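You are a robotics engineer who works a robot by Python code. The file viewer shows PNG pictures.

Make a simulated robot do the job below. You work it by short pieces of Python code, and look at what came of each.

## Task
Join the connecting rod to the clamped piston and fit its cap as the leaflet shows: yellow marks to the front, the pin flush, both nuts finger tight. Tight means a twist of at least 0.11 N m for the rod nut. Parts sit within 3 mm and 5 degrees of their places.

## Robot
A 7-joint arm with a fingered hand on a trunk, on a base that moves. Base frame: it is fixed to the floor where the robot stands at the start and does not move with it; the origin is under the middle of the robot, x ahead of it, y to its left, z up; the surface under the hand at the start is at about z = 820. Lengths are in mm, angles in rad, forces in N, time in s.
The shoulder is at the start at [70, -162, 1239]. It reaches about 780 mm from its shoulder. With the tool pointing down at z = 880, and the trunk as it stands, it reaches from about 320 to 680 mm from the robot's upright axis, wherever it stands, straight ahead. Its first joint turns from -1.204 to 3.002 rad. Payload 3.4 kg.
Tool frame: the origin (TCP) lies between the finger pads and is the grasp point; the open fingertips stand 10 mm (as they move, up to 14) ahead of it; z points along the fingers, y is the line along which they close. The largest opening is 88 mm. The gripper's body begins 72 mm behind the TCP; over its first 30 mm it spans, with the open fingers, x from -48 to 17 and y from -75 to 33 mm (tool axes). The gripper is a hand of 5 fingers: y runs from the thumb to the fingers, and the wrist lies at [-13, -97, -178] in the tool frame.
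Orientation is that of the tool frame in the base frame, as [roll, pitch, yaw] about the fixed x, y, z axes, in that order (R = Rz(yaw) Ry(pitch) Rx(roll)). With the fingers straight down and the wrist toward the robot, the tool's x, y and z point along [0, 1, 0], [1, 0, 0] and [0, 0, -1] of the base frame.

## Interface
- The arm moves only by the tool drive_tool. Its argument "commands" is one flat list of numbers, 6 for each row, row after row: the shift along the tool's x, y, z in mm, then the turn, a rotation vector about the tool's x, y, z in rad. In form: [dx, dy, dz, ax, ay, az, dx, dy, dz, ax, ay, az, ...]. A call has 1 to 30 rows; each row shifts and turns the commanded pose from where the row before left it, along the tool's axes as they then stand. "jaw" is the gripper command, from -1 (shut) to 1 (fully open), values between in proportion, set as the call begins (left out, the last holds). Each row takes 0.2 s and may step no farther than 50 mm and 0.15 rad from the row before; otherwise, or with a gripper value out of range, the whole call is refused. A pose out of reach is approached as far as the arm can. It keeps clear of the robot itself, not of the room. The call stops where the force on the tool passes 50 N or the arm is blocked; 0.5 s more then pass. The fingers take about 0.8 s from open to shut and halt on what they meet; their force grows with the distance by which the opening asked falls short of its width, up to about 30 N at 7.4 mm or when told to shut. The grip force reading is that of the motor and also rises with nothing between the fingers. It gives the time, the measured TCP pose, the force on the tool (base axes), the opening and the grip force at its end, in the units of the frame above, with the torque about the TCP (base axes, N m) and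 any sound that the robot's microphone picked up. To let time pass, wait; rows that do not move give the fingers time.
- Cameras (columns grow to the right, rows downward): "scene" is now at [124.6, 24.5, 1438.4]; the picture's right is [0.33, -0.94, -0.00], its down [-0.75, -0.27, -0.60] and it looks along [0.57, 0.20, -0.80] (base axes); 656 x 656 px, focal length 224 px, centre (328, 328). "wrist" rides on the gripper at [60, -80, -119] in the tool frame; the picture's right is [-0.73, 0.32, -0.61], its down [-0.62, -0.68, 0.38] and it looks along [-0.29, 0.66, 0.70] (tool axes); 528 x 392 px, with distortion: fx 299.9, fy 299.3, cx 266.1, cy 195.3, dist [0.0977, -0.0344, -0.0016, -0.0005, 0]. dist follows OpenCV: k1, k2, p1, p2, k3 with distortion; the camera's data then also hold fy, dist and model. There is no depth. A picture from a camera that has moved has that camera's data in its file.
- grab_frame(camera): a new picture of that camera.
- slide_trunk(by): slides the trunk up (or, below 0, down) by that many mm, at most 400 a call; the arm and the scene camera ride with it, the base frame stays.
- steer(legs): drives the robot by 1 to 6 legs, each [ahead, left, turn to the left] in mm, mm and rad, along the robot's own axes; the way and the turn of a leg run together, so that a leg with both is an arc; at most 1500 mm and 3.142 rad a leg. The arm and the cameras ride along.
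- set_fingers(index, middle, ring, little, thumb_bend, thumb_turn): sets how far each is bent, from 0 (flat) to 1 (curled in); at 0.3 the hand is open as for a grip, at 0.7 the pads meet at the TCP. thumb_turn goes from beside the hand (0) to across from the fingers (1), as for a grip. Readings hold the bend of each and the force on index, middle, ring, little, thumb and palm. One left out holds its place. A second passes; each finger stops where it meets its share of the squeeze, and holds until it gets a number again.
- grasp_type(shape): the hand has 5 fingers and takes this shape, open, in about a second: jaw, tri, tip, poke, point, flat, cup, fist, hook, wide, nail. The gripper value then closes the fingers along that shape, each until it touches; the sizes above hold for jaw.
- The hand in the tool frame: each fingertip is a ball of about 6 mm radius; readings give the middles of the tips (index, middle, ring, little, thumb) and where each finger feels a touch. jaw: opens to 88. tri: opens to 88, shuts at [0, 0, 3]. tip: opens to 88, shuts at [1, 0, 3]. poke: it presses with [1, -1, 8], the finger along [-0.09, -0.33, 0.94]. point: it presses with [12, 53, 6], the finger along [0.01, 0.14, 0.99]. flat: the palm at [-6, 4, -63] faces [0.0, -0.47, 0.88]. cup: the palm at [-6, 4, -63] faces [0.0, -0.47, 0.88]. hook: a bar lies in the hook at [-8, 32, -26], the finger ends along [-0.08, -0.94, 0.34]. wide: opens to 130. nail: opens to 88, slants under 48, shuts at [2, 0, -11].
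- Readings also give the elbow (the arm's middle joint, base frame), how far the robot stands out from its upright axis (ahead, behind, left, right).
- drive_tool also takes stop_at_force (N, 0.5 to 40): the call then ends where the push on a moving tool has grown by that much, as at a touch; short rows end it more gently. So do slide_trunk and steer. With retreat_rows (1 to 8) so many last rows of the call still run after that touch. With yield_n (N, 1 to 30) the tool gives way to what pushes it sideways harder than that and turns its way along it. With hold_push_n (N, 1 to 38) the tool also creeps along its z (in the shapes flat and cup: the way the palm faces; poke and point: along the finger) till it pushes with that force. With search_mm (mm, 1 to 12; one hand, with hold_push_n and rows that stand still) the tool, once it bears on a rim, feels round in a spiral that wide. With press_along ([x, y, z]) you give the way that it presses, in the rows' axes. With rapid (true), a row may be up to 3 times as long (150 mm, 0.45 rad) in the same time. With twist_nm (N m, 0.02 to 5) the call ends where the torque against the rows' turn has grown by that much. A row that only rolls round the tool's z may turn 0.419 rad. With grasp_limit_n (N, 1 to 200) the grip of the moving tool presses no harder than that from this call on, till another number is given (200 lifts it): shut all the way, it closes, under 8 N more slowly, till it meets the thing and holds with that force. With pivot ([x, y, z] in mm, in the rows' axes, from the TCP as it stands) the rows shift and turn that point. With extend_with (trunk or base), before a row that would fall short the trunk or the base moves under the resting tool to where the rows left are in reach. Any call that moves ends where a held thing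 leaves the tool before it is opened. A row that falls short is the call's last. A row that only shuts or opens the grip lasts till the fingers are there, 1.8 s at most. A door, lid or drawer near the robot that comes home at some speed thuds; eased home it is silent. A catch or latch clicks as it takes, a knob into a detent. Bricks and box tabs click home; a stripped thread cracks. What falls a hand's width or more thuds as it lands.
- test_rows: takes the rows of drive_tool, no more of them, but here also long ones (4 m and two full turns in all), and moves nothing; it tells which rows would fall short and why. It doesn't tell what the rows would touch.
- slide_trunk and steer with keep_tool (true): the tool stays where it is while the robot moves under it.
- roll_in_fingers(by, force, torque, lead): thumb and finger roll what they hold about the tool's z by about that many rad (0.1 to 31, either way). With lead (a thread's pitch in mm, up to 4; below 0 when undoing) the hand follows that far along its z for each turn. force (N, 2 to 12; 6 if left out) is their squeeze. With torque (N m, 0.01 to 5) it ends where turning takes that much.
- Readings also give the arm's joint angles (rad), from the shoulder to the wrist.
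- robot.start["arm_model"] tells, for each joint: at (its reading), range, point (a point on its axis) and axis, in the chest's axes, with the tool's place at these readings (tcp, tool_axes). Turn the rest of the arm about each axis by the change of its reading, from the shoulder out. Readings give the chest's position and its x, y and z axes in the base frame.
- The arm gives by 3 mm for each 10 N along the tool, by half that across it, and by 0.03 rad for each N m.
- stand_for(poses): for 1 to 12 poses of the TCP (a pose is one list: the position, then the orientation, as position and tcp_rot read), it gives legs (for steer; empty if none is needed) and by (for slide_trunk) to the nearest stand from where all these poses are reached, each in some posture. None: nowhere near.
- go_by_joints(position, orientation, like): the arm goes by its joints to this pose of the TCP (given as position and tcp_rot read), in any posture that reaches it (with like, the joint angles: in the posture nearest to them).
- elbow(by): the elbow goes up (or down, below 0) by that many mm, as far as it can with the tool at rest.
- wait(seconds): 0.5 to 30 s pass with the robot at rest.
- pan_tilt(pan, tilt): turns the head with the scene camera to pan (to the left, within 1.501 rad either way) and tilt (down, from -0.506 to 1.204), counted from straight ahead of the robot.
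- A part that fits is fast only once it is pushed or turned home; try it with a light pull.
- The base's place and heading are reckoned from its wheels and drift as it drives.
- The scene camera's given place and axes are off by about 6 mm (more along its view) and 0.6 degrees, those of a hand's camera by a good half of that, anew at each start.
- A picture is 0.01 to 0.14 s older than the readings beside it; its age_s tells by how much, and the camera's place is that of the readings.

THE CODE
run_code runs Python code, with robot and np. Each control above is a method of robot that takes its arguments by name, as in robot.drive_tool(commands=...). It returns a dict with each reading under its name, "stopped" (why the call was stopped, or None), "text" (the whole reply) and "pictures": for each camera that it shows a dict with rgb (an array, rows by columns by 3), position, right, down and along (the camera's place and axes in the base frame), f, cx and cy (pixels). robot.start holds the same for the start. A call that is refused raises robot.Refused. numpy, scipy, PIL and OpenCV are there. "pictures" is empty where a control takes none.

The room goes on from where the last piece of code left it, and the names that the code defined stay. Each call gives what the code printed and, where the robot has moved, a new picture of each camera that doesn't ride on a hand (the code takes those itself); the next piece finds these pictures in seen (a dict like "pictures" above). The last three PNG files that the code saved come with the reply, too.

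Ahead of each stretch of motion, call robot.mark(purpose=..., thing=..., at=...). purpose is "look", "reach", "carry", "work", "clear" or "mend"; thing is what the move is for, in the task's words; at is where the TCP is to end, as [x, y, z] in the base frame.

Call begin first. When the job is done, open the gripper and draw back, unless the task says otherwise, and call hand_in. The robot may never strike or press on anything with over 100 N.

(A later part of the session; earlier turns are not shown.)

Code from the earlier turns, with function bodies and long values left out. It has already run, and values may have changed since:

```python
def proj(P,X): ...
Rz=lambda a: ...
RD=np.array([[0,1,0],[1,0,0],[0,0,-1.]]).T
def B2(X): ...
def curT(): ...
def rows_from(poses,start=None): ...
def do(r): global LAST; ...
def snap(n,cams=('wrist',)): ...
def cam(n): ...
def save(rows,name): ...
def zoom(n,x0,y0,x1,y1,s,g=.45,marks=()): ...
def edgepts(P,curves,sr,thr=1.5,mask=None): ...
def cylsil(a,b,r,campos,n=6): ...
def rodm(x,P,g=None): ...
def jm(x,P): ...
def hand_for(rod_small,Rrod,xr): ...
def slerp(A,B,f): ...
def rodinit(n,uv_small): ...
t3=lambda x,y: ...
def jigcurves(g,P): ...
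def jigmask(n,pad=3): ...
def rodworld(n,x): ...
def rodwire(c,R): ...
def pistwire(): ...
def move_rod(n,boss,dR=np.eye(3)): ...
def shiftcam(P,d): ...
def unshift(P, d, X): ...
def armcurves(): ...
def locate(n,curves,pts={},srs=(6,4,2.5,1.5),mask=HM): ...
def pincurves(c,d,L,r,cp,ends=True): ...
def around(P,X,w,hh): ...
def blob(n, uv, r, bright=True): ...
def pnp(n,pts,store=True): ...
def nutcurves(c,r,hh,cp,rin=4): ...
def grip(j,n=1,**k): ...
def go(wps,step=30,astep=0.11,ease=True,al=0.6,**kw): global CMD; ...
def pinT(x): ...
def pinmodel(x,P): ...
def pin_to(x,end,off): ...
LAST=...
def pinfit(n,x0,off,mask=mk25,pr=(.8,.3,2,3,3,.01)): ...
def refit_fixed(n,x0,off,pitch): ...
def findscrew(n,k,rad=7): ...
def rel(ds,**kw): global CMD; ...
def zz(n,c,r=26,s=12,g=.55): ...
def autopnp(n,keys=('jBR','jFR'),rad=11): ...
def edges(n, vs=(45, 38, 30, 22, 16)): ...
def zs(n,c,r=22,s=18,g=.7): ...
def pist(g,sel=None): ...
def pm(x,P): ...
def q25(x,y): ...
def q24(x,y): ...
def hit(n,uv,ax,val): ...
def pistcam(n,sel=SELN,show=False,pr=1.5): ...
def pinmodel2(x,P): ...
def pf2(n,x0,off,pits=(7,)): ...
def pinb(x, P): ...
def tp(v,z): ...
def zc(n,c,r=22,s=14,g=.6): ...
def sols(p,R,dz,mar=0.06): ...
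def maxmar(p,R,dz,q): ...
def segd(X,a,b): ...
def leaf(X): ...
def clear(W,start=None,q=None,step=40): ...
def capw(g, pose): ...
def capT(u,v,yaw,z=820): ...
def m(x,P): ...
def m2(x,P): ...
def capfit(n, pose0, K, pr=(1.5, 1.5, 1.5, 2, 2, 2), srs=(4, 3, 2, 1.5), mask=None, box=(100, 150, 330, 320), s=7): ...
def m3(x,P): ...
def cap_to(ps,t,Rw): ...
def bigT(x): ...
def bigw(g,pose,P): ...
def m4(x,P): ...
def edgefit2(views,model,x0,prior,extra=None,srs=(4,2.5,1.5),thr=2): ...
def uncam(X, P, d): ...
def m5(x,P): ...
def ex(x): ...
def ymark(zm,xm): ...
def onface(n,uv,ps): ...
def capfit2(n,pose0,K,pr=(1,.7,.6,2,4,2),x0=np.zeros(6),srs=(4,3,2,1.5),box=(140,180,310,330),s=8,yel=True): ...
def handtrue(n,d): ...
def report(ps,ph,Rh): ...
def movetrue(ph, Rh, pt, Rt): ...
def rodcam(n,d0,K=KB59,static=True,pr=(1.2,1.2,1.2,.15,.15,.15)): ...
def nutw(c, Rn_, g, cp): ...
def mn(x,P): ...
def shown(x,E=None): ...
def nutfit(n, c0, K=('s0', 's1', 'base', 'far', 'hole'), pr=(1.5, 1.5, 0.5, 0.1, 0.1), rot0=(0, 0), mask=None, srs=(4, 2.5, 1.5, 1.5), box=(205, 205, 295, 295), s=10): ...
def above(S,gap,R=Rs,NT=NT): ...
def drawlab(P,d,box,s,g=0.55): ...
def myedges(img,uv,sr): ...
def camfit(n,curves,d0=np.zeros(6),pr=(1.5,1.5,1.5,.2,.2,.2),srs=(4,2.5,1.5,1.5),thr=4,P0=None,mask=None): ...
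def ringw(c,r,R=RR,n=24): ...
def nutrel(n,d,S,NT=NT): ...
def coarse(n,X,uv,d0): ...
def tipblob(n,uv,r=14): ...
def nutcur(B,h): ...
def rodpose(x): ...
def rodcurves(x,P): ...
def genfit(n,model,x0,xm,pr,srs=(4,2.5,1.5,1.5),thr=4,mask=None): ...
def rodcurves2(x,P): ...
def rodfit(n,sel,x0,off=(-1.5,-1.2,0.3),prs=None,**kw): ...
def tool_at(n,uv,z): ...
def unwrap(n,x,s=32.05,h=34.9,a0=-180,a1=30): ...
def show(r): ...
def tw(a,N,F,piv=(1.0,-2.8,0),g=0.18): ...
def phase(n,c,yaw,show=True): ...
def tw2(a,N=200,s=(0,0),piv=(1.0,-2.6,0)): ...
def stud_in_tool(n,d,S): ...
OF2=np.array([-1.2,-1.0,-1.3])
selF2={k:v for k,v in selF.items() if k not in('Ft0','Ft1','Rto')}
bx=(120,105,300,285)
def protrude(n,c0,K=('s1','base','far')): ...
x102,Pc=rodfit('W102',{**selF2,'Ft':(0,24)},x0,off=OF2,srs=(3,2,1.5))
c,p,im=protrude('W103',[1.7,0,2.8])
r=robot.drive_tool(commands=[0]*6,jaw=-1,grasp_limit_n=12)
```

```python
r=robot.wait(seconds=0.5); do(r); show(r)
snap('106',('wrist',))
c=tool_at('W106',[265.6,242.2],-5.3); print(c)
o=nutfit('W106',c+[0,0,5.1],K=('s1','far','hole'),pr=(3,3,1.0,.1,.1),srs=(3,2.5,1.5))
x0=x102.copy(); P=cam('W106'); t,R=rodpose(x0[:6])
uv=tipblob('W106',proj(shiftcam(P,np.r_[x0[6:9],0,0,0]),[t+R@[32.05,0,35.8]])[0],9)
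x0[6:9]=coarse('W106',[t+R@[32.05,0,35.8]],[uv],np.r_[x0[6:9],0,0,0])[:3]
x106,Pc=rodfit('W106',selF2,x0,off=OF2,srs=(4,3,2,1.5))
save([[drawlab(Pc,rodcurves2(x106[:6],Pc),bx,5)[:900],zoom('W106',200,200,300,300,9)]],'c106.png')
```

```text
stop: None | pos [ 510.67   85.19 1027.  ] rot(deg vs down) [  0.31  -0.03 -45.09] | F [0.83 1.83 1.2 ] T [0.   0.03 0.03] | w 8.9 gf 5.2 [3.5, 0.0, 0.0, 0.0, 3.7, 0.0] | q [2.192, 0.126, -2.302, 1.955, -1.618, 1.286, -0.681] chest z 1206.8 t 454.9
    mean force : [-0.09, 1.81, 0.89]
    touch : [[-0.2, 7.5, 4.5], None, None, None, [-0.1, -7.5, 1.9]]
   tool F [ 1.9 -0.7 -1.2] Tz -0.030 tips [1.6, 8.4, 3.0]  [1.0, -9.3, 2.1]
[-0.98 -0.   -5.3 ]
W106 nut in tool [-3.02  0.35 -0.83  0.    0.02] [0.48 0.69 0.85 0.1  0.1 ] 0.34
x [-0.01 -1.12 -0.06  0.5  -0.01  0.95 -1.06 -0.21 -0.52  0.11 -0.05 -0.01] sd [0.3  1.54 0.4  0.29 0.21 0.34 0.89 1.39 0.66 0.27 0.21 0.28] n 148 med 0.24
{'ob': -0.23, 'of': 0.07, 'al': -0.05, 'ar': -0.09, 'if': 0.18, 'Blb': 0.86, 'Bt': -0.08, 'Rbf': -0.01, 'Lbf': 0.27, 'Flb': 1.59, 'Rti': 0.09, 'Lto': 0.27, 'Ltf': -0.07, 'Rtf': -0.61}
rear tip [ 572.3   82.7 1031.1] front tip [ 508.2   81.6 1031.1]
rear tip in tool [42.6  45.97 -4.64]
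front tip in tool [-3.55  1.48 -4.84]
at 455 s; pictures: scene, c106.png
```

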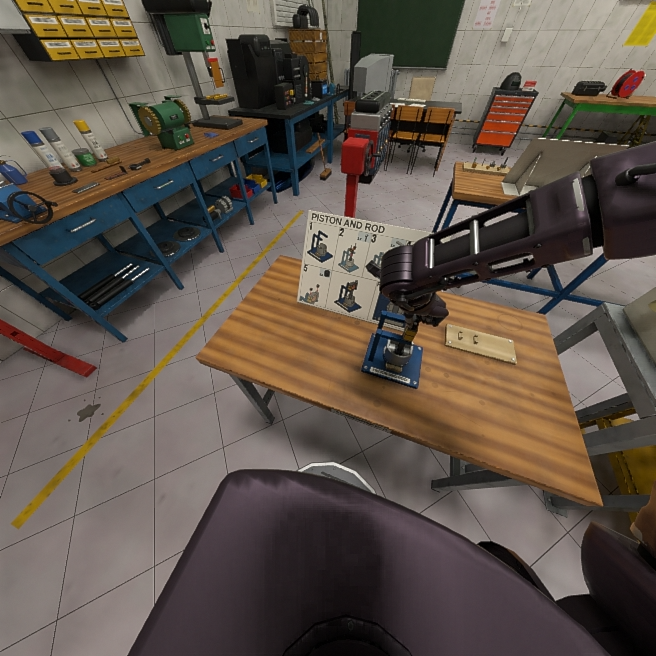

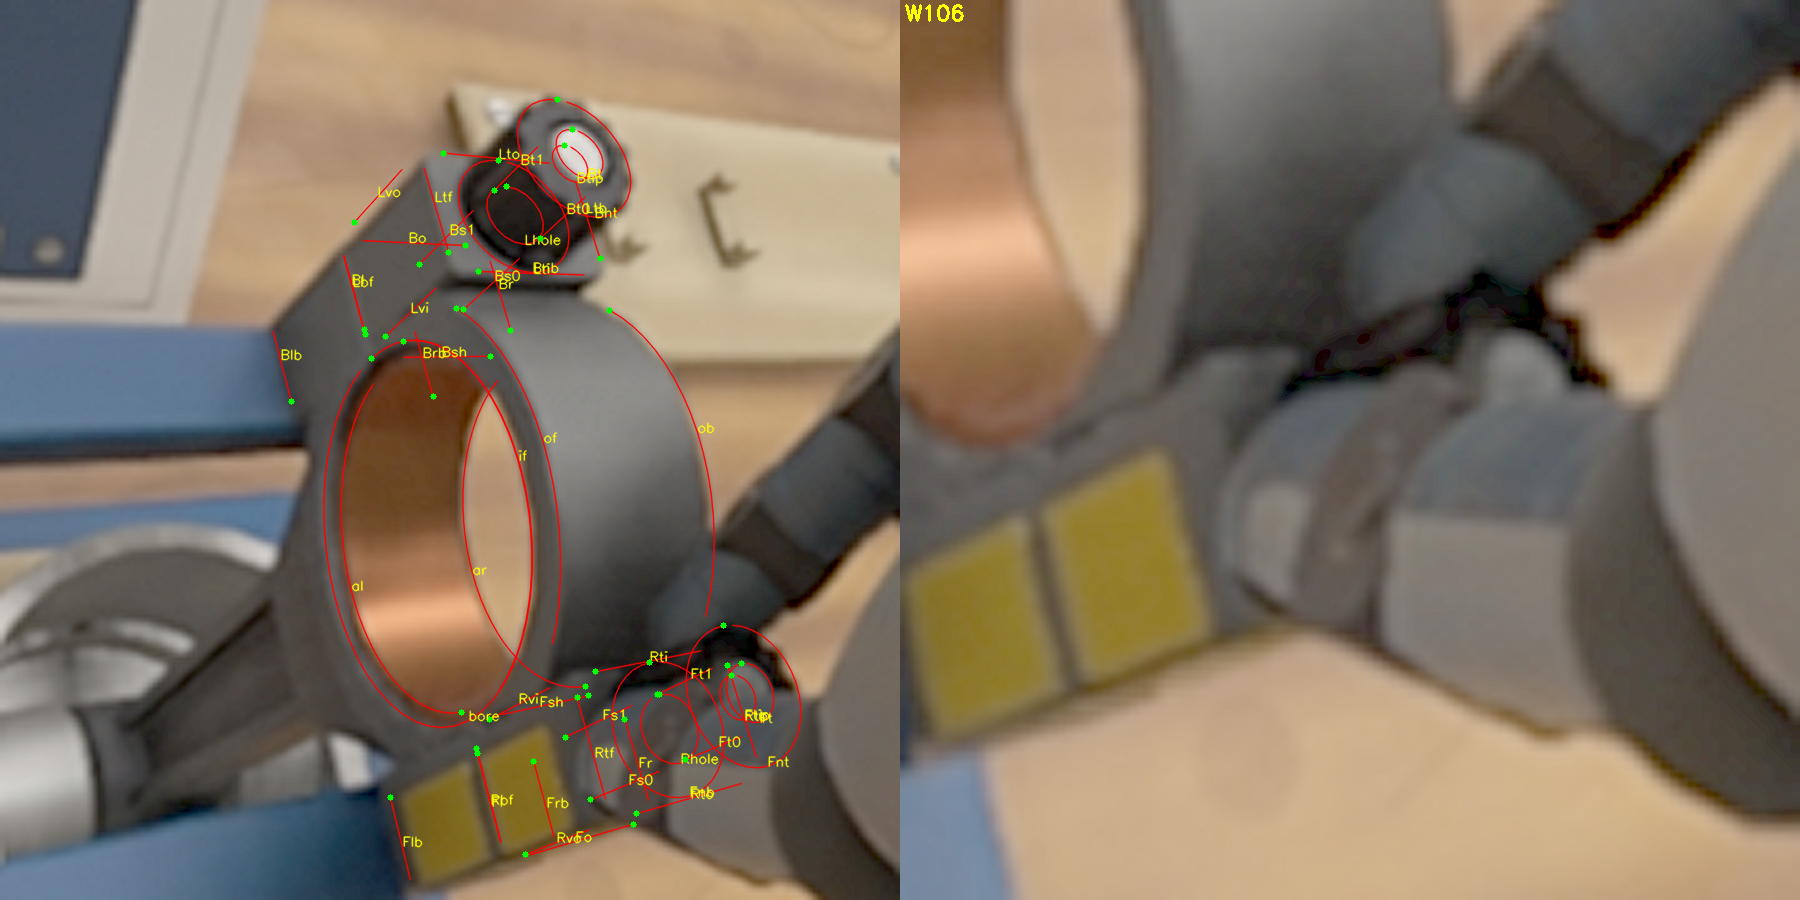

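```python
robot.mark(purpose='mend',thing='rod nut',at=B2(np.array([508.5,82.5,1028.5])).tolist())
ph,Rh=curT(); Sw=ph+Rh@np.array([-3.4,1.0,-4.8])
Rt2=Rz(-55*np.pi/180)@RD
pt=Sw-Rt2@np.array([1.5,-0.5,-3.6]); print(Sw,pt)
poses=[(ph+[0,0,0.6],Rh)]+[(ph+(pt-ph)*t,slerp(Rh,Rt2,t)) for t in (0.3,0.7,1.0)]
r=robot.drive_tool(commands=rows_from(poses),jaw=-0.47); do(r); show(r)
snap('107',('wrist',))
o=nutfit('W107',[1.5,-0.5,1.5],K=('s1','base','far','hole'),pr=(3,3,0.7,.1,.1),srs=(5,3,2.5,1.5))
x0=x106.copy(); P=cam('W107'); t,R=rodpose(x0[:6])
uv=tipblob('W107',proj(shiftcam(P,np.r_[x0[6:9],0,0,0]),[t+R@[32.05,0,35.8]])[0],9)
x0[6:9]=coarse('W107',[t+R@[32.05,0,35.8]],[uv],np.r_[x0[6:9],0,0,0])[:3]
x107,Pc=rodfit('W107',{**selF2,'Ft':(0,24)},x0,off=OF2,srs=(4,3,2,1.5))
bx=(130,105,310,285)
save([[drawlab(Pc,rodcurves2(x107[:6],Pc),bx,5)[:900],o[2]]],'c107.png')
```

```text
[ 508.96   82.06 1031.78] [ 508.02   80.79 1028.18]
stop: None | pos [ 507.52   80.56 1029.3 ] rot(deg vs down) [ -0.35   0.22 -55.18] | F [ 0.41 -0.03 -0.5 ] T [-0.    0.02 -0.07] | w 25.6 gf 0.1 [0.1, 0.1, 0.1, 0.0, 0.1, 0.0] | q [2.194, 0.084, -2.318, 1.89, -1.492, 1.332, -0.607] chest z 1207.4 t 456.6
    joints allow a turn about the tool's z of : [0.698, -1.745]
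   tool F [0.3 0.3 0.5] Tz 0.070 tips [0.2, 19.0, 4.2]  [0.0, -18.2, 2.1]
W107 nut in tool [ 1.49 -0.84  1.66  0.01 -0.02] [0.23 0.35 0.49 0.1  0.1 ] 0.23
x [-0.03 -1.26 -0.06  0.59 -0.08  1.2  -0.59 -0.13 -0.55  0.14 -0.09  0.07] sd [0.3  1.62 0.4  0.3  0.2  0.33 0.97 1.46 0.64 0.28 0.2  0.29] n 168 med 0.19
{'ob': -0.13, 'of': 0.01, 'al': -0.03, 'ar': 0.07, 'if': 0.38, 'Blb': 1.3, 'Bt': 0.01, 'Rbf': 0.3, 'Lbf': -0.73, 'Rti': 0.33, 'Lto': 0.05, 'Ltf': 0.27, 'Rtf': -0.1, 'Ft': 0.07}
rear tip [ 572.1   82.4 1031.2] front tip [ 508.    81.1 1031.1]
rear tip in tool [54.18 35.7  -2.98]
front tip in tool [ 0.84  0.15 -2.59]
at 457 s; pictures: scene, c107.png
```

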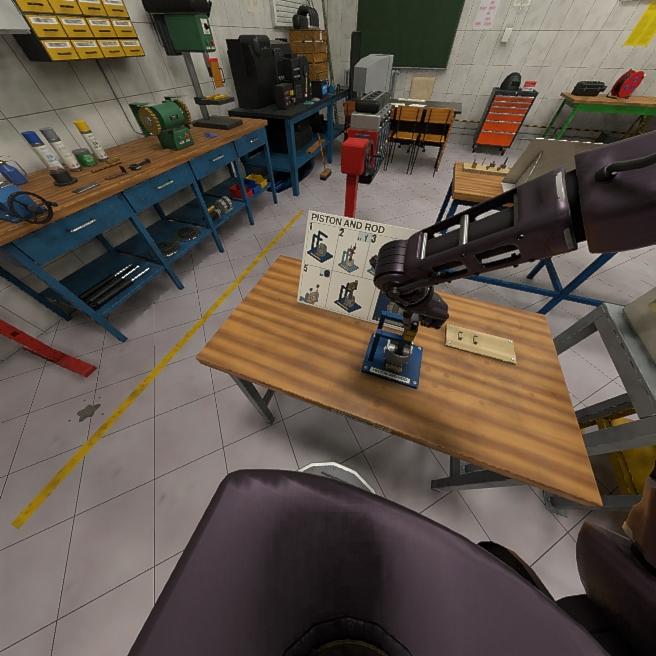

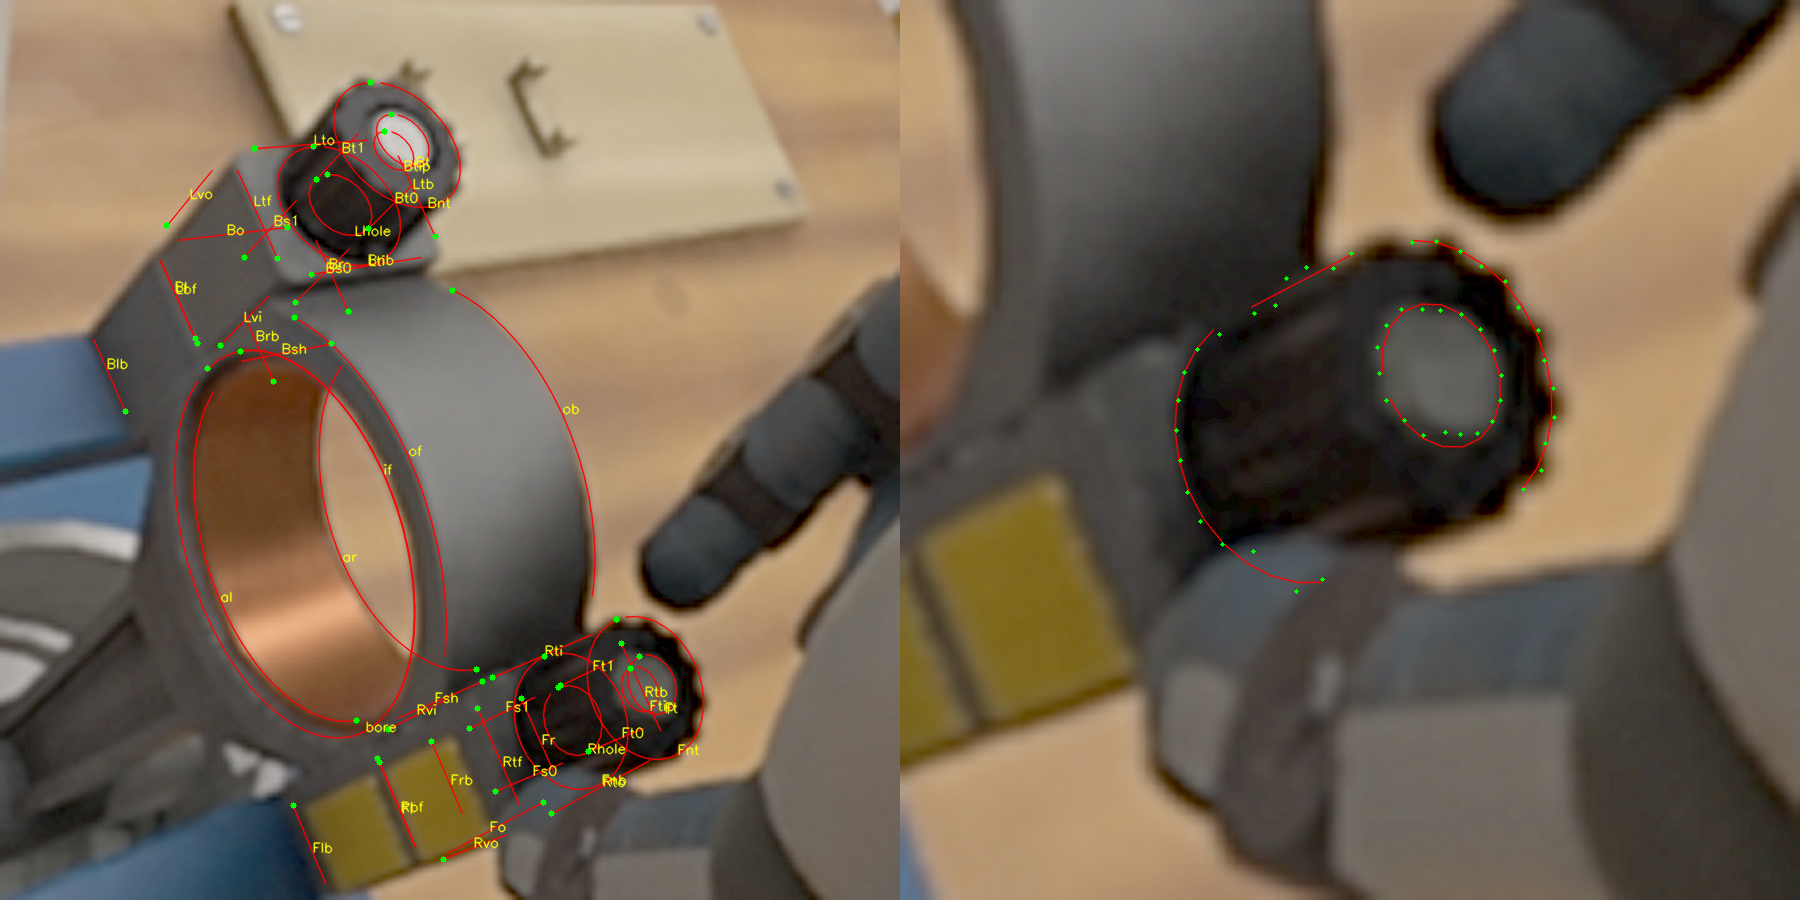

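```python
robot.mark(purpose='work',thing='rod nut',at=list(LAST['position']))
r=robot.drive_tool(commands=[0]*6,jaw=-1,grasp_limit_n=12); do(r); show(r)
snap('108',('wrist',))
o=nutfit('W108',[1.5,-0.8,1.6],K=('s1','base','far','hole'),pr=(3,3,0.5,.1,.1),srs=(4,2.5,1.5))
save([[zoom('W93',200,200,300,300,9),zoom('W108',200,200,300,300,9)]],'c108.png')
```

```text
stop: None | pos [ 507.68   80.72 1029.2 ] rot(deg vs down) [ -0.35   0.22 -55.18] | F [ 1.36  0.59 -0.8 ] T [-0.03  0.02  0.02] | w 11.4 gf 11.8 [10.6, 0.1, 0.0, 0.0, 10.3, 0.0] | q [2.196, 0.084, -2.316, 1.892, -1.492, 1.333, -0.607] chest z 1207.4 t 458.7
    mean force : [0.63, -0.16, 0.02]
    touch : [[-0.5, 5.5, 2.7], None, None, None, [0.2, -8.8, 1.9]]
    joints allow a turn about the tool's z of : [0.698, -1.745]
   tool F [1.5 0.3 0.8] Tz -0.020 tips [1.1, 10.1, 3.5]  [0.8, -13.5, 2.3]
W108 nut in tool [ 1.42 -0.99  1.65 -0.   -0.02] [0.2  0.31 0.42 0.1  0.1 ] 0.3
at 459 s; pictures: scene, c108.png
```

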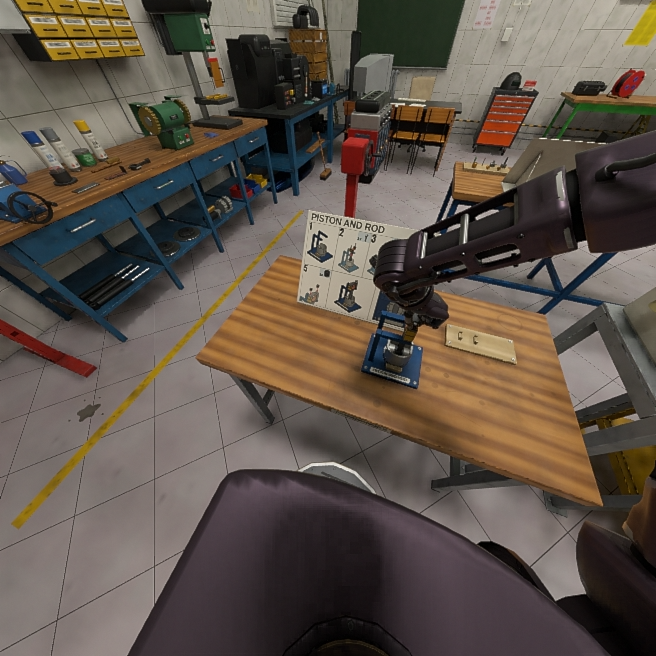

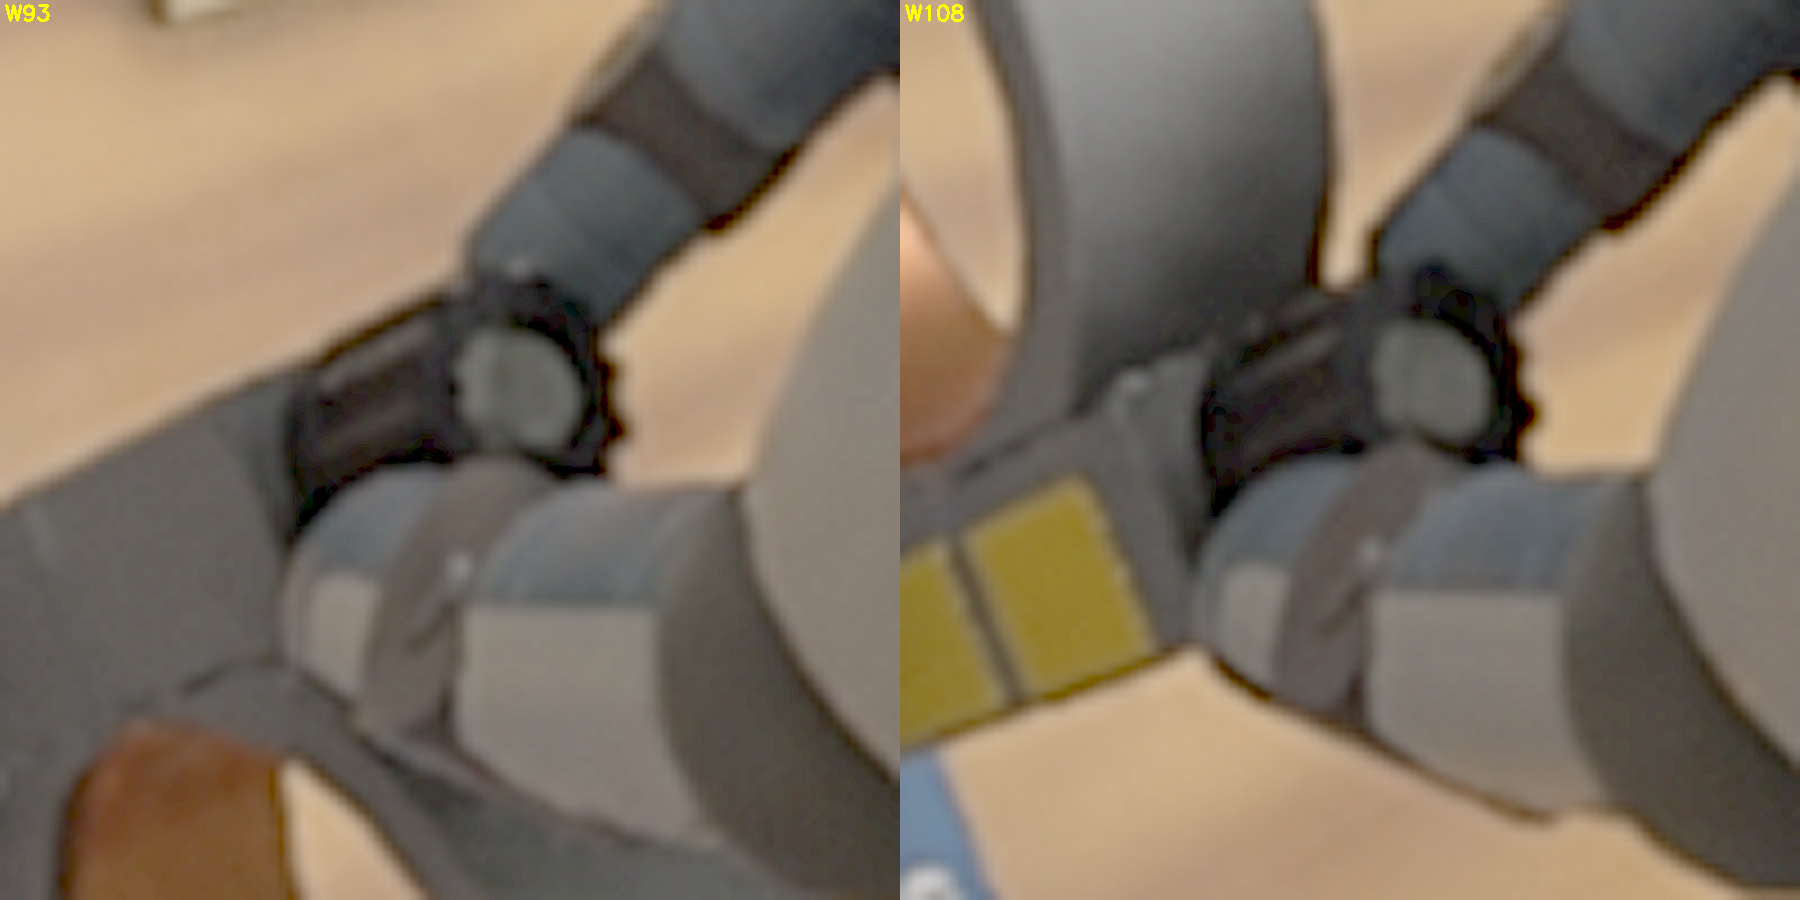

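```python
PV=(0.5,-1.4,0)
steps=[(0.08,18,(1.1,-1.6)),(0.08,22,(0.9,-1.7)),(0.08,200,(0,0)),(0.08,200,(0,0)),(0.08,200,(0,0)),(0.07,200,(0,0)),(0.07,200,(0,0)),(0.06,200,(0,0))]
for a,N,s in steps:
    F,Tq,r=tw2(a,N,s,PV)
    ti,tt=r['fingertips'][0],r['fingertips'][4]
    if r['stopped'] or ti[1]-tt[1]<19.3 or abs(F[0])>4.5 or Tq[2]<-0.15: break
snap('109',('wrist',))
save([[zoom('W108',200,200,300,300,9),zoom('W109',200,200,300,300,9)]],'c109.png')
```

```text
stop: None | pos [ 509.08   83.62 1028.2 ] rot(deg vs down) [ -0.49   0.11 -59.99] | F [ 2.11 -0.93  0.7 ] T [-0.03 -0.06  0.05] | w 8.7 gf 17.7 [17.7, 0.0, 0.0, 0.0, 15.8, 0.1] | q [2.183, 0.059, -2.309, 1.852, -1.438, 1.368, -0.564] chest z 1207.0 t 459.6
    touch : [[0.1, 6.8, 3.0], None, None, None, [0.4, -9.7, 1.5]]
    joints allow a turn about the tool's z of : [0.698, -1.745]
   tool F [ 1.4  1.9 -0.7] Tz -0.049 tips [1.1, 10.1, 3.5]  [-0.1, -11.8, 1.9]
stop: None | pos [ 507.38   84.83 1028.3 ] rot(deg vs down) [ -0.29  -0.   -63.94] | F [ 2.05 -1.12  0.4 ] T [-0.04 -0.02  0.05] | w 8.1 gf 22.0 [22.2, 0.0, 0.1, 0.1, 19.9, 0.0] | q [2.215, 0.002, -2.365, 1.812, -1.346, 1.326, -0.55] chest z 1207.3 t 460.4
    touch : [[0.6, 8.7, 2.9], None, None, None, [-1.2, -8.0, 2.0]]
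    joints allow a turn about the tool's z of : [0.524, -1.745]
   tool F [ 1.3  1.9 -0.4] Tz -0.050 tips [1.1, 10.1, 3.5]  [-1.4, -12.3, 1.5]
stop: None | pos [ 508.15   85.84 1028.3 ] rot(deg vs down) [ -0.17  -0.15 -68.93] | F [ 2.33 -1.85 -0.2 ] T [-0.03 -0.08  0.1 ] | w 8.0 gf 30.0 [28.8, 0.1, 0.0, 0.0, 26.6, 0.0] | q [2.204, -0.012, -2.363, 1.775, -1.297, 1.356, -0.506] chest z 1207.3 t 461.2
    touch : [[0.6, 8.2, 3.7], None, None, None, [-1.0, -6.7, 2.0]]
    joints allow a turn about the tool's z of : [0.524, -1.92]
   tool F [1.5 2.6 0.2] Tz -0.100 tips [1.4, 11.0, 4.1]  [-1.0, -11.0, 2.4]
stop: None | pos [ 508.15   85.52 1028.8 ] rot(deg vs down) [ -0.4   -0.13 -73.45] | F [-0.56  1.14 -0.4 ] T [-0.07  0.    0.12] | w 8.0 gf 30.2 [27.2, 0.0, 0.0, 0.0, 27.5, 0.0] | q [2.192, -0.021, -2.365, 1.735, -1.251, 1.388, -0.48] chest z 1206.1 t 462.5
    touch : [[0.3, 7.9, 2.9], None, None, None, [0.2, -7.5, 1.9]]
    joints allow a turn about the tool's z of : [0.349, -1.92]
   tool F [-0.2 -1.3  0.4] Tz -0.120 tips [0.8, 10.1, 3.3]  [0.1, -11.0, 1.8]
stop: None | pos [ 503.59   84.54 1028.9 ] rot(deg vs down) [ -0.39   0.11 -77.63] | F [-4.94 -0.54  0.3 ] T [-0.03  0.02  0.09] | w 8.3 gf 30.1 [23.5, 0.1, 0.0, 0.0, 24.7, 0.0] | q [2.18, -0.026, -2.365, 1.702, -1.208, 1.414, -0.449] chest z 1206.3 t 463.2
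    touch : [[1.6, 6.7, 3.1], None, None, None, [2.3, -7.9, 2.4]]
    joints allow a turn about the tool's z of : [0.349, -2.094]
   tool F [-4.9 -0.5 -0.3] Tz -0.090 tips [0.8, 10.1, 3.3]  [1.7, -11.5, 1.8]
at 463 s; pictures: scene, c109.png
```

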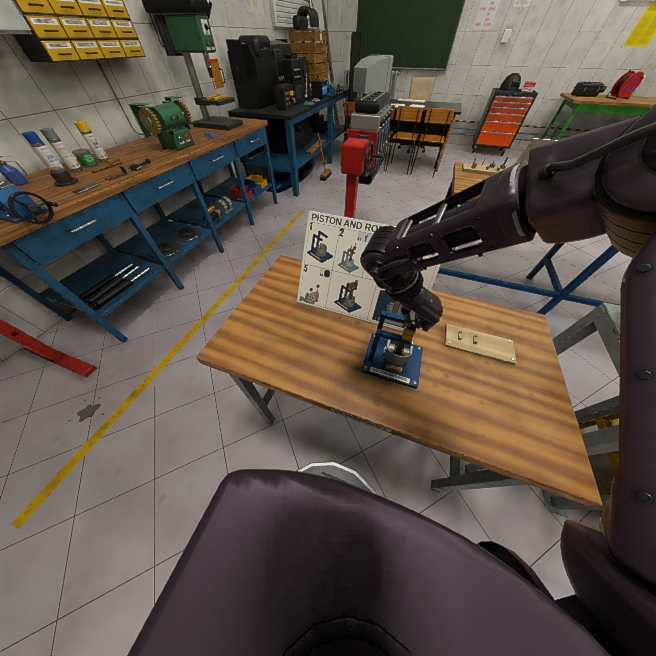

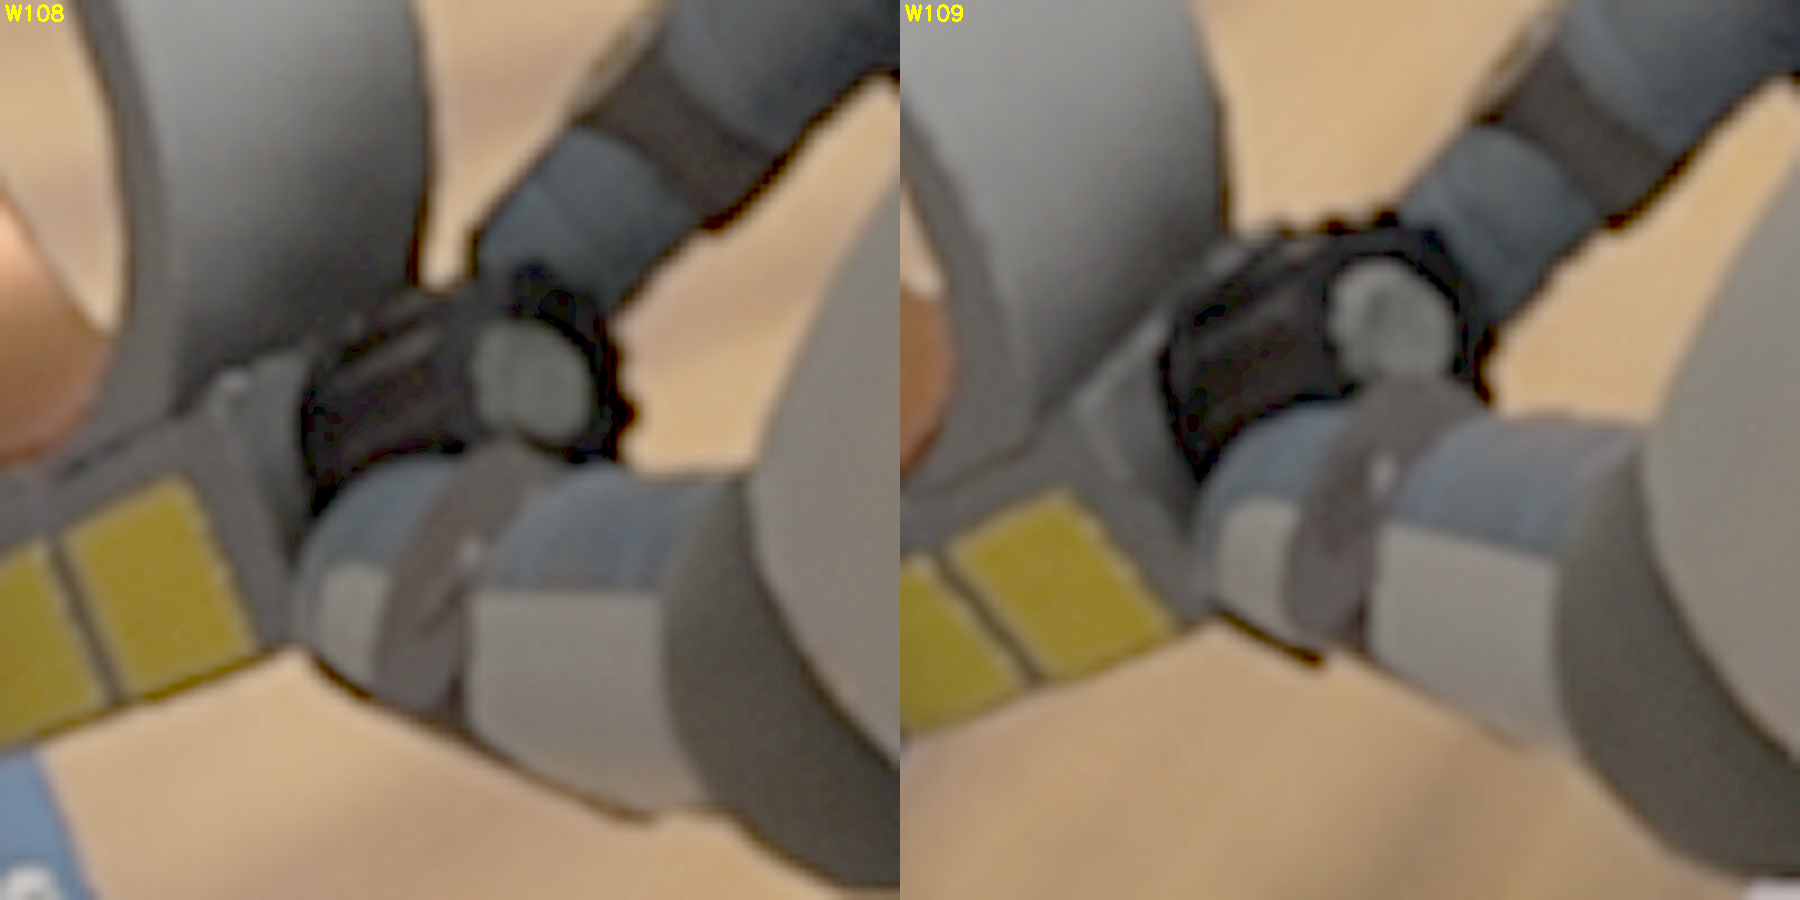

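```python
c=tool_at('W109',[200+493/9,200+322/9],-3.6); print(c)
o=nutfit('W109',c+[0,0,5.1],K=('s1','base','far','hole'),pr=(3,3,0.7,.1,.1),srs=(3,2.5,1.5))
cn=o[0][:3].copy()
ph,Rh=curT(); Sw=ph+Rh@cn
Rt=Rz(-58*np.pi/180)@RD; Rt2=Rz(-60*np.pi/180)@RD
# the 5 N side force springs back by about 1.5 mm when the fingers open
pt=Sw-Rt2@np.array([1.5,-1.0,1.4])-Rh[:,0]*1.8; print(Sw,pt)
poses=[(ph,Rh),(ph,Rh)]+[(ph+(pt-ph)*min(1,1.4*t)+[0,0,0.8],slerp(Rh,Rt,t)) for t in (0.15,0.42,0.72,1.0)]+[(pt,Rt2)]
r=robot.drive_tool(commands=rows_from(poses),jaw=-0.45); do(r); show(r)
snap('110',('wrist',))
o=nutfit('W110',[1.5,-1,1.4],K=('s1','base','far','hole'),pr=(3,3,0.8,.1,.1),srs=(6,4,2.5,1.5))
x0=x107.copy(); P=cam('W110'); t,R=rodpose(x0[:6]); x0[3]=0;x0[5]=-1.5; t,R=rodpose(x0[:6])
uv=tipblob('W110',proj(shiftcam(P,np.r_[x0[6:9],0,0,0]),[t+R@[32.05,0,35.8]])[0],9)
x0[6:9]=coarse('W110',[t+R@[32.05,0,35.8]],[uv],np.r_[x0[6:9],0,0,0])[:3]
x110,Pc=rodfit('W110',{**selF2,'Ft':(0,24)},x0,off=OF2,srs=(4,3,2,1.5))
save([[drawlab(Pc,rodcurves2(x110[:6],Pc),bx,5)[:900],o[2]]],'c110.png')
save([[phase('W103',[1.11,0.14,2.77],-45.0)],[phase('W107',[1.49,-0.84,1.66],-55.2)],[phase('W110',o[0],-60.0)]],'k.png')
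```

```text
[ 5.3   0.15 -3.6 ]
W109 nut in tool [ 5.06  0.74  1.83 -0.01 -0.02] [0.23 0.39 0.52 0.1  0.1 ] 0.42
[ 508.67   84.89 1027.04] [ 506.12   82.89 1028.45]
stop: None | pos [ 508.45   83.31 1029.9 ] rot(deg vs down) [  0.43  -0.21 -60.1 ] | F [0.16 0.47 0.3 ] T [ 0.    0.03 -0.02] | w 25.8 gf 0.0 [0.0, 0.0, 0.1, 0.0, 0.0, 0.0] | q [2.218, 0.031, -2.36, 1.855, -1.412, 1.304, -0.56] chest z 1207.4 t 466.6
    joints allow a turn about the tool's z of : [0.698, -1.745]
   tool F [ 0.4 -0.3 -0.3] Tz 0.020 tips [0.1, 18.1, 3.5]  [-0.4, -18.2, 1.6]
W110 nut in tool [ 1.69 -1.66  1.53 -0.   -0.01] [0.24 0.37 0.52 0.1  0.1 ] 0.2
x [-0.01 -0.37  0.02  0.45 -0.13 -1.98 -1.07 -0.73 -1.51  0.09  0.09  0.04] sd [0.3  1.23 0.39 0.26 0.21 0.32 0.92 1.14 0.58 0.24 0.2  0.29] n 177 med 0.23
{'ob': -0.21, 'of': -0.02, 'al': 0.02, 'ar': -0.12, 'if': 0.31, 'Blb': 1.16, 'Bt': 0.03, 'Rbf': 0.34, 'Lbf': -0.73, 'Flb': -1.32, 'Rti': 0.28, 'Lto': -0.16, 'Ltf': 0.03, 'Rtf': -0.47, 'Ft': 0.05}
rear tip [ 571.9   81.9 1031.3] front tip [ 507.9   84.2 1031.1]
rear tip in tool [55.67 32.99 -2.71]
front tip in tool [ 1.26 -0.9  -2.89]
W103 phase -7.0
W107 phase -2.4
W110 phase 14.8
at 467 s; pictures: scene, c110.png, k.png
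```

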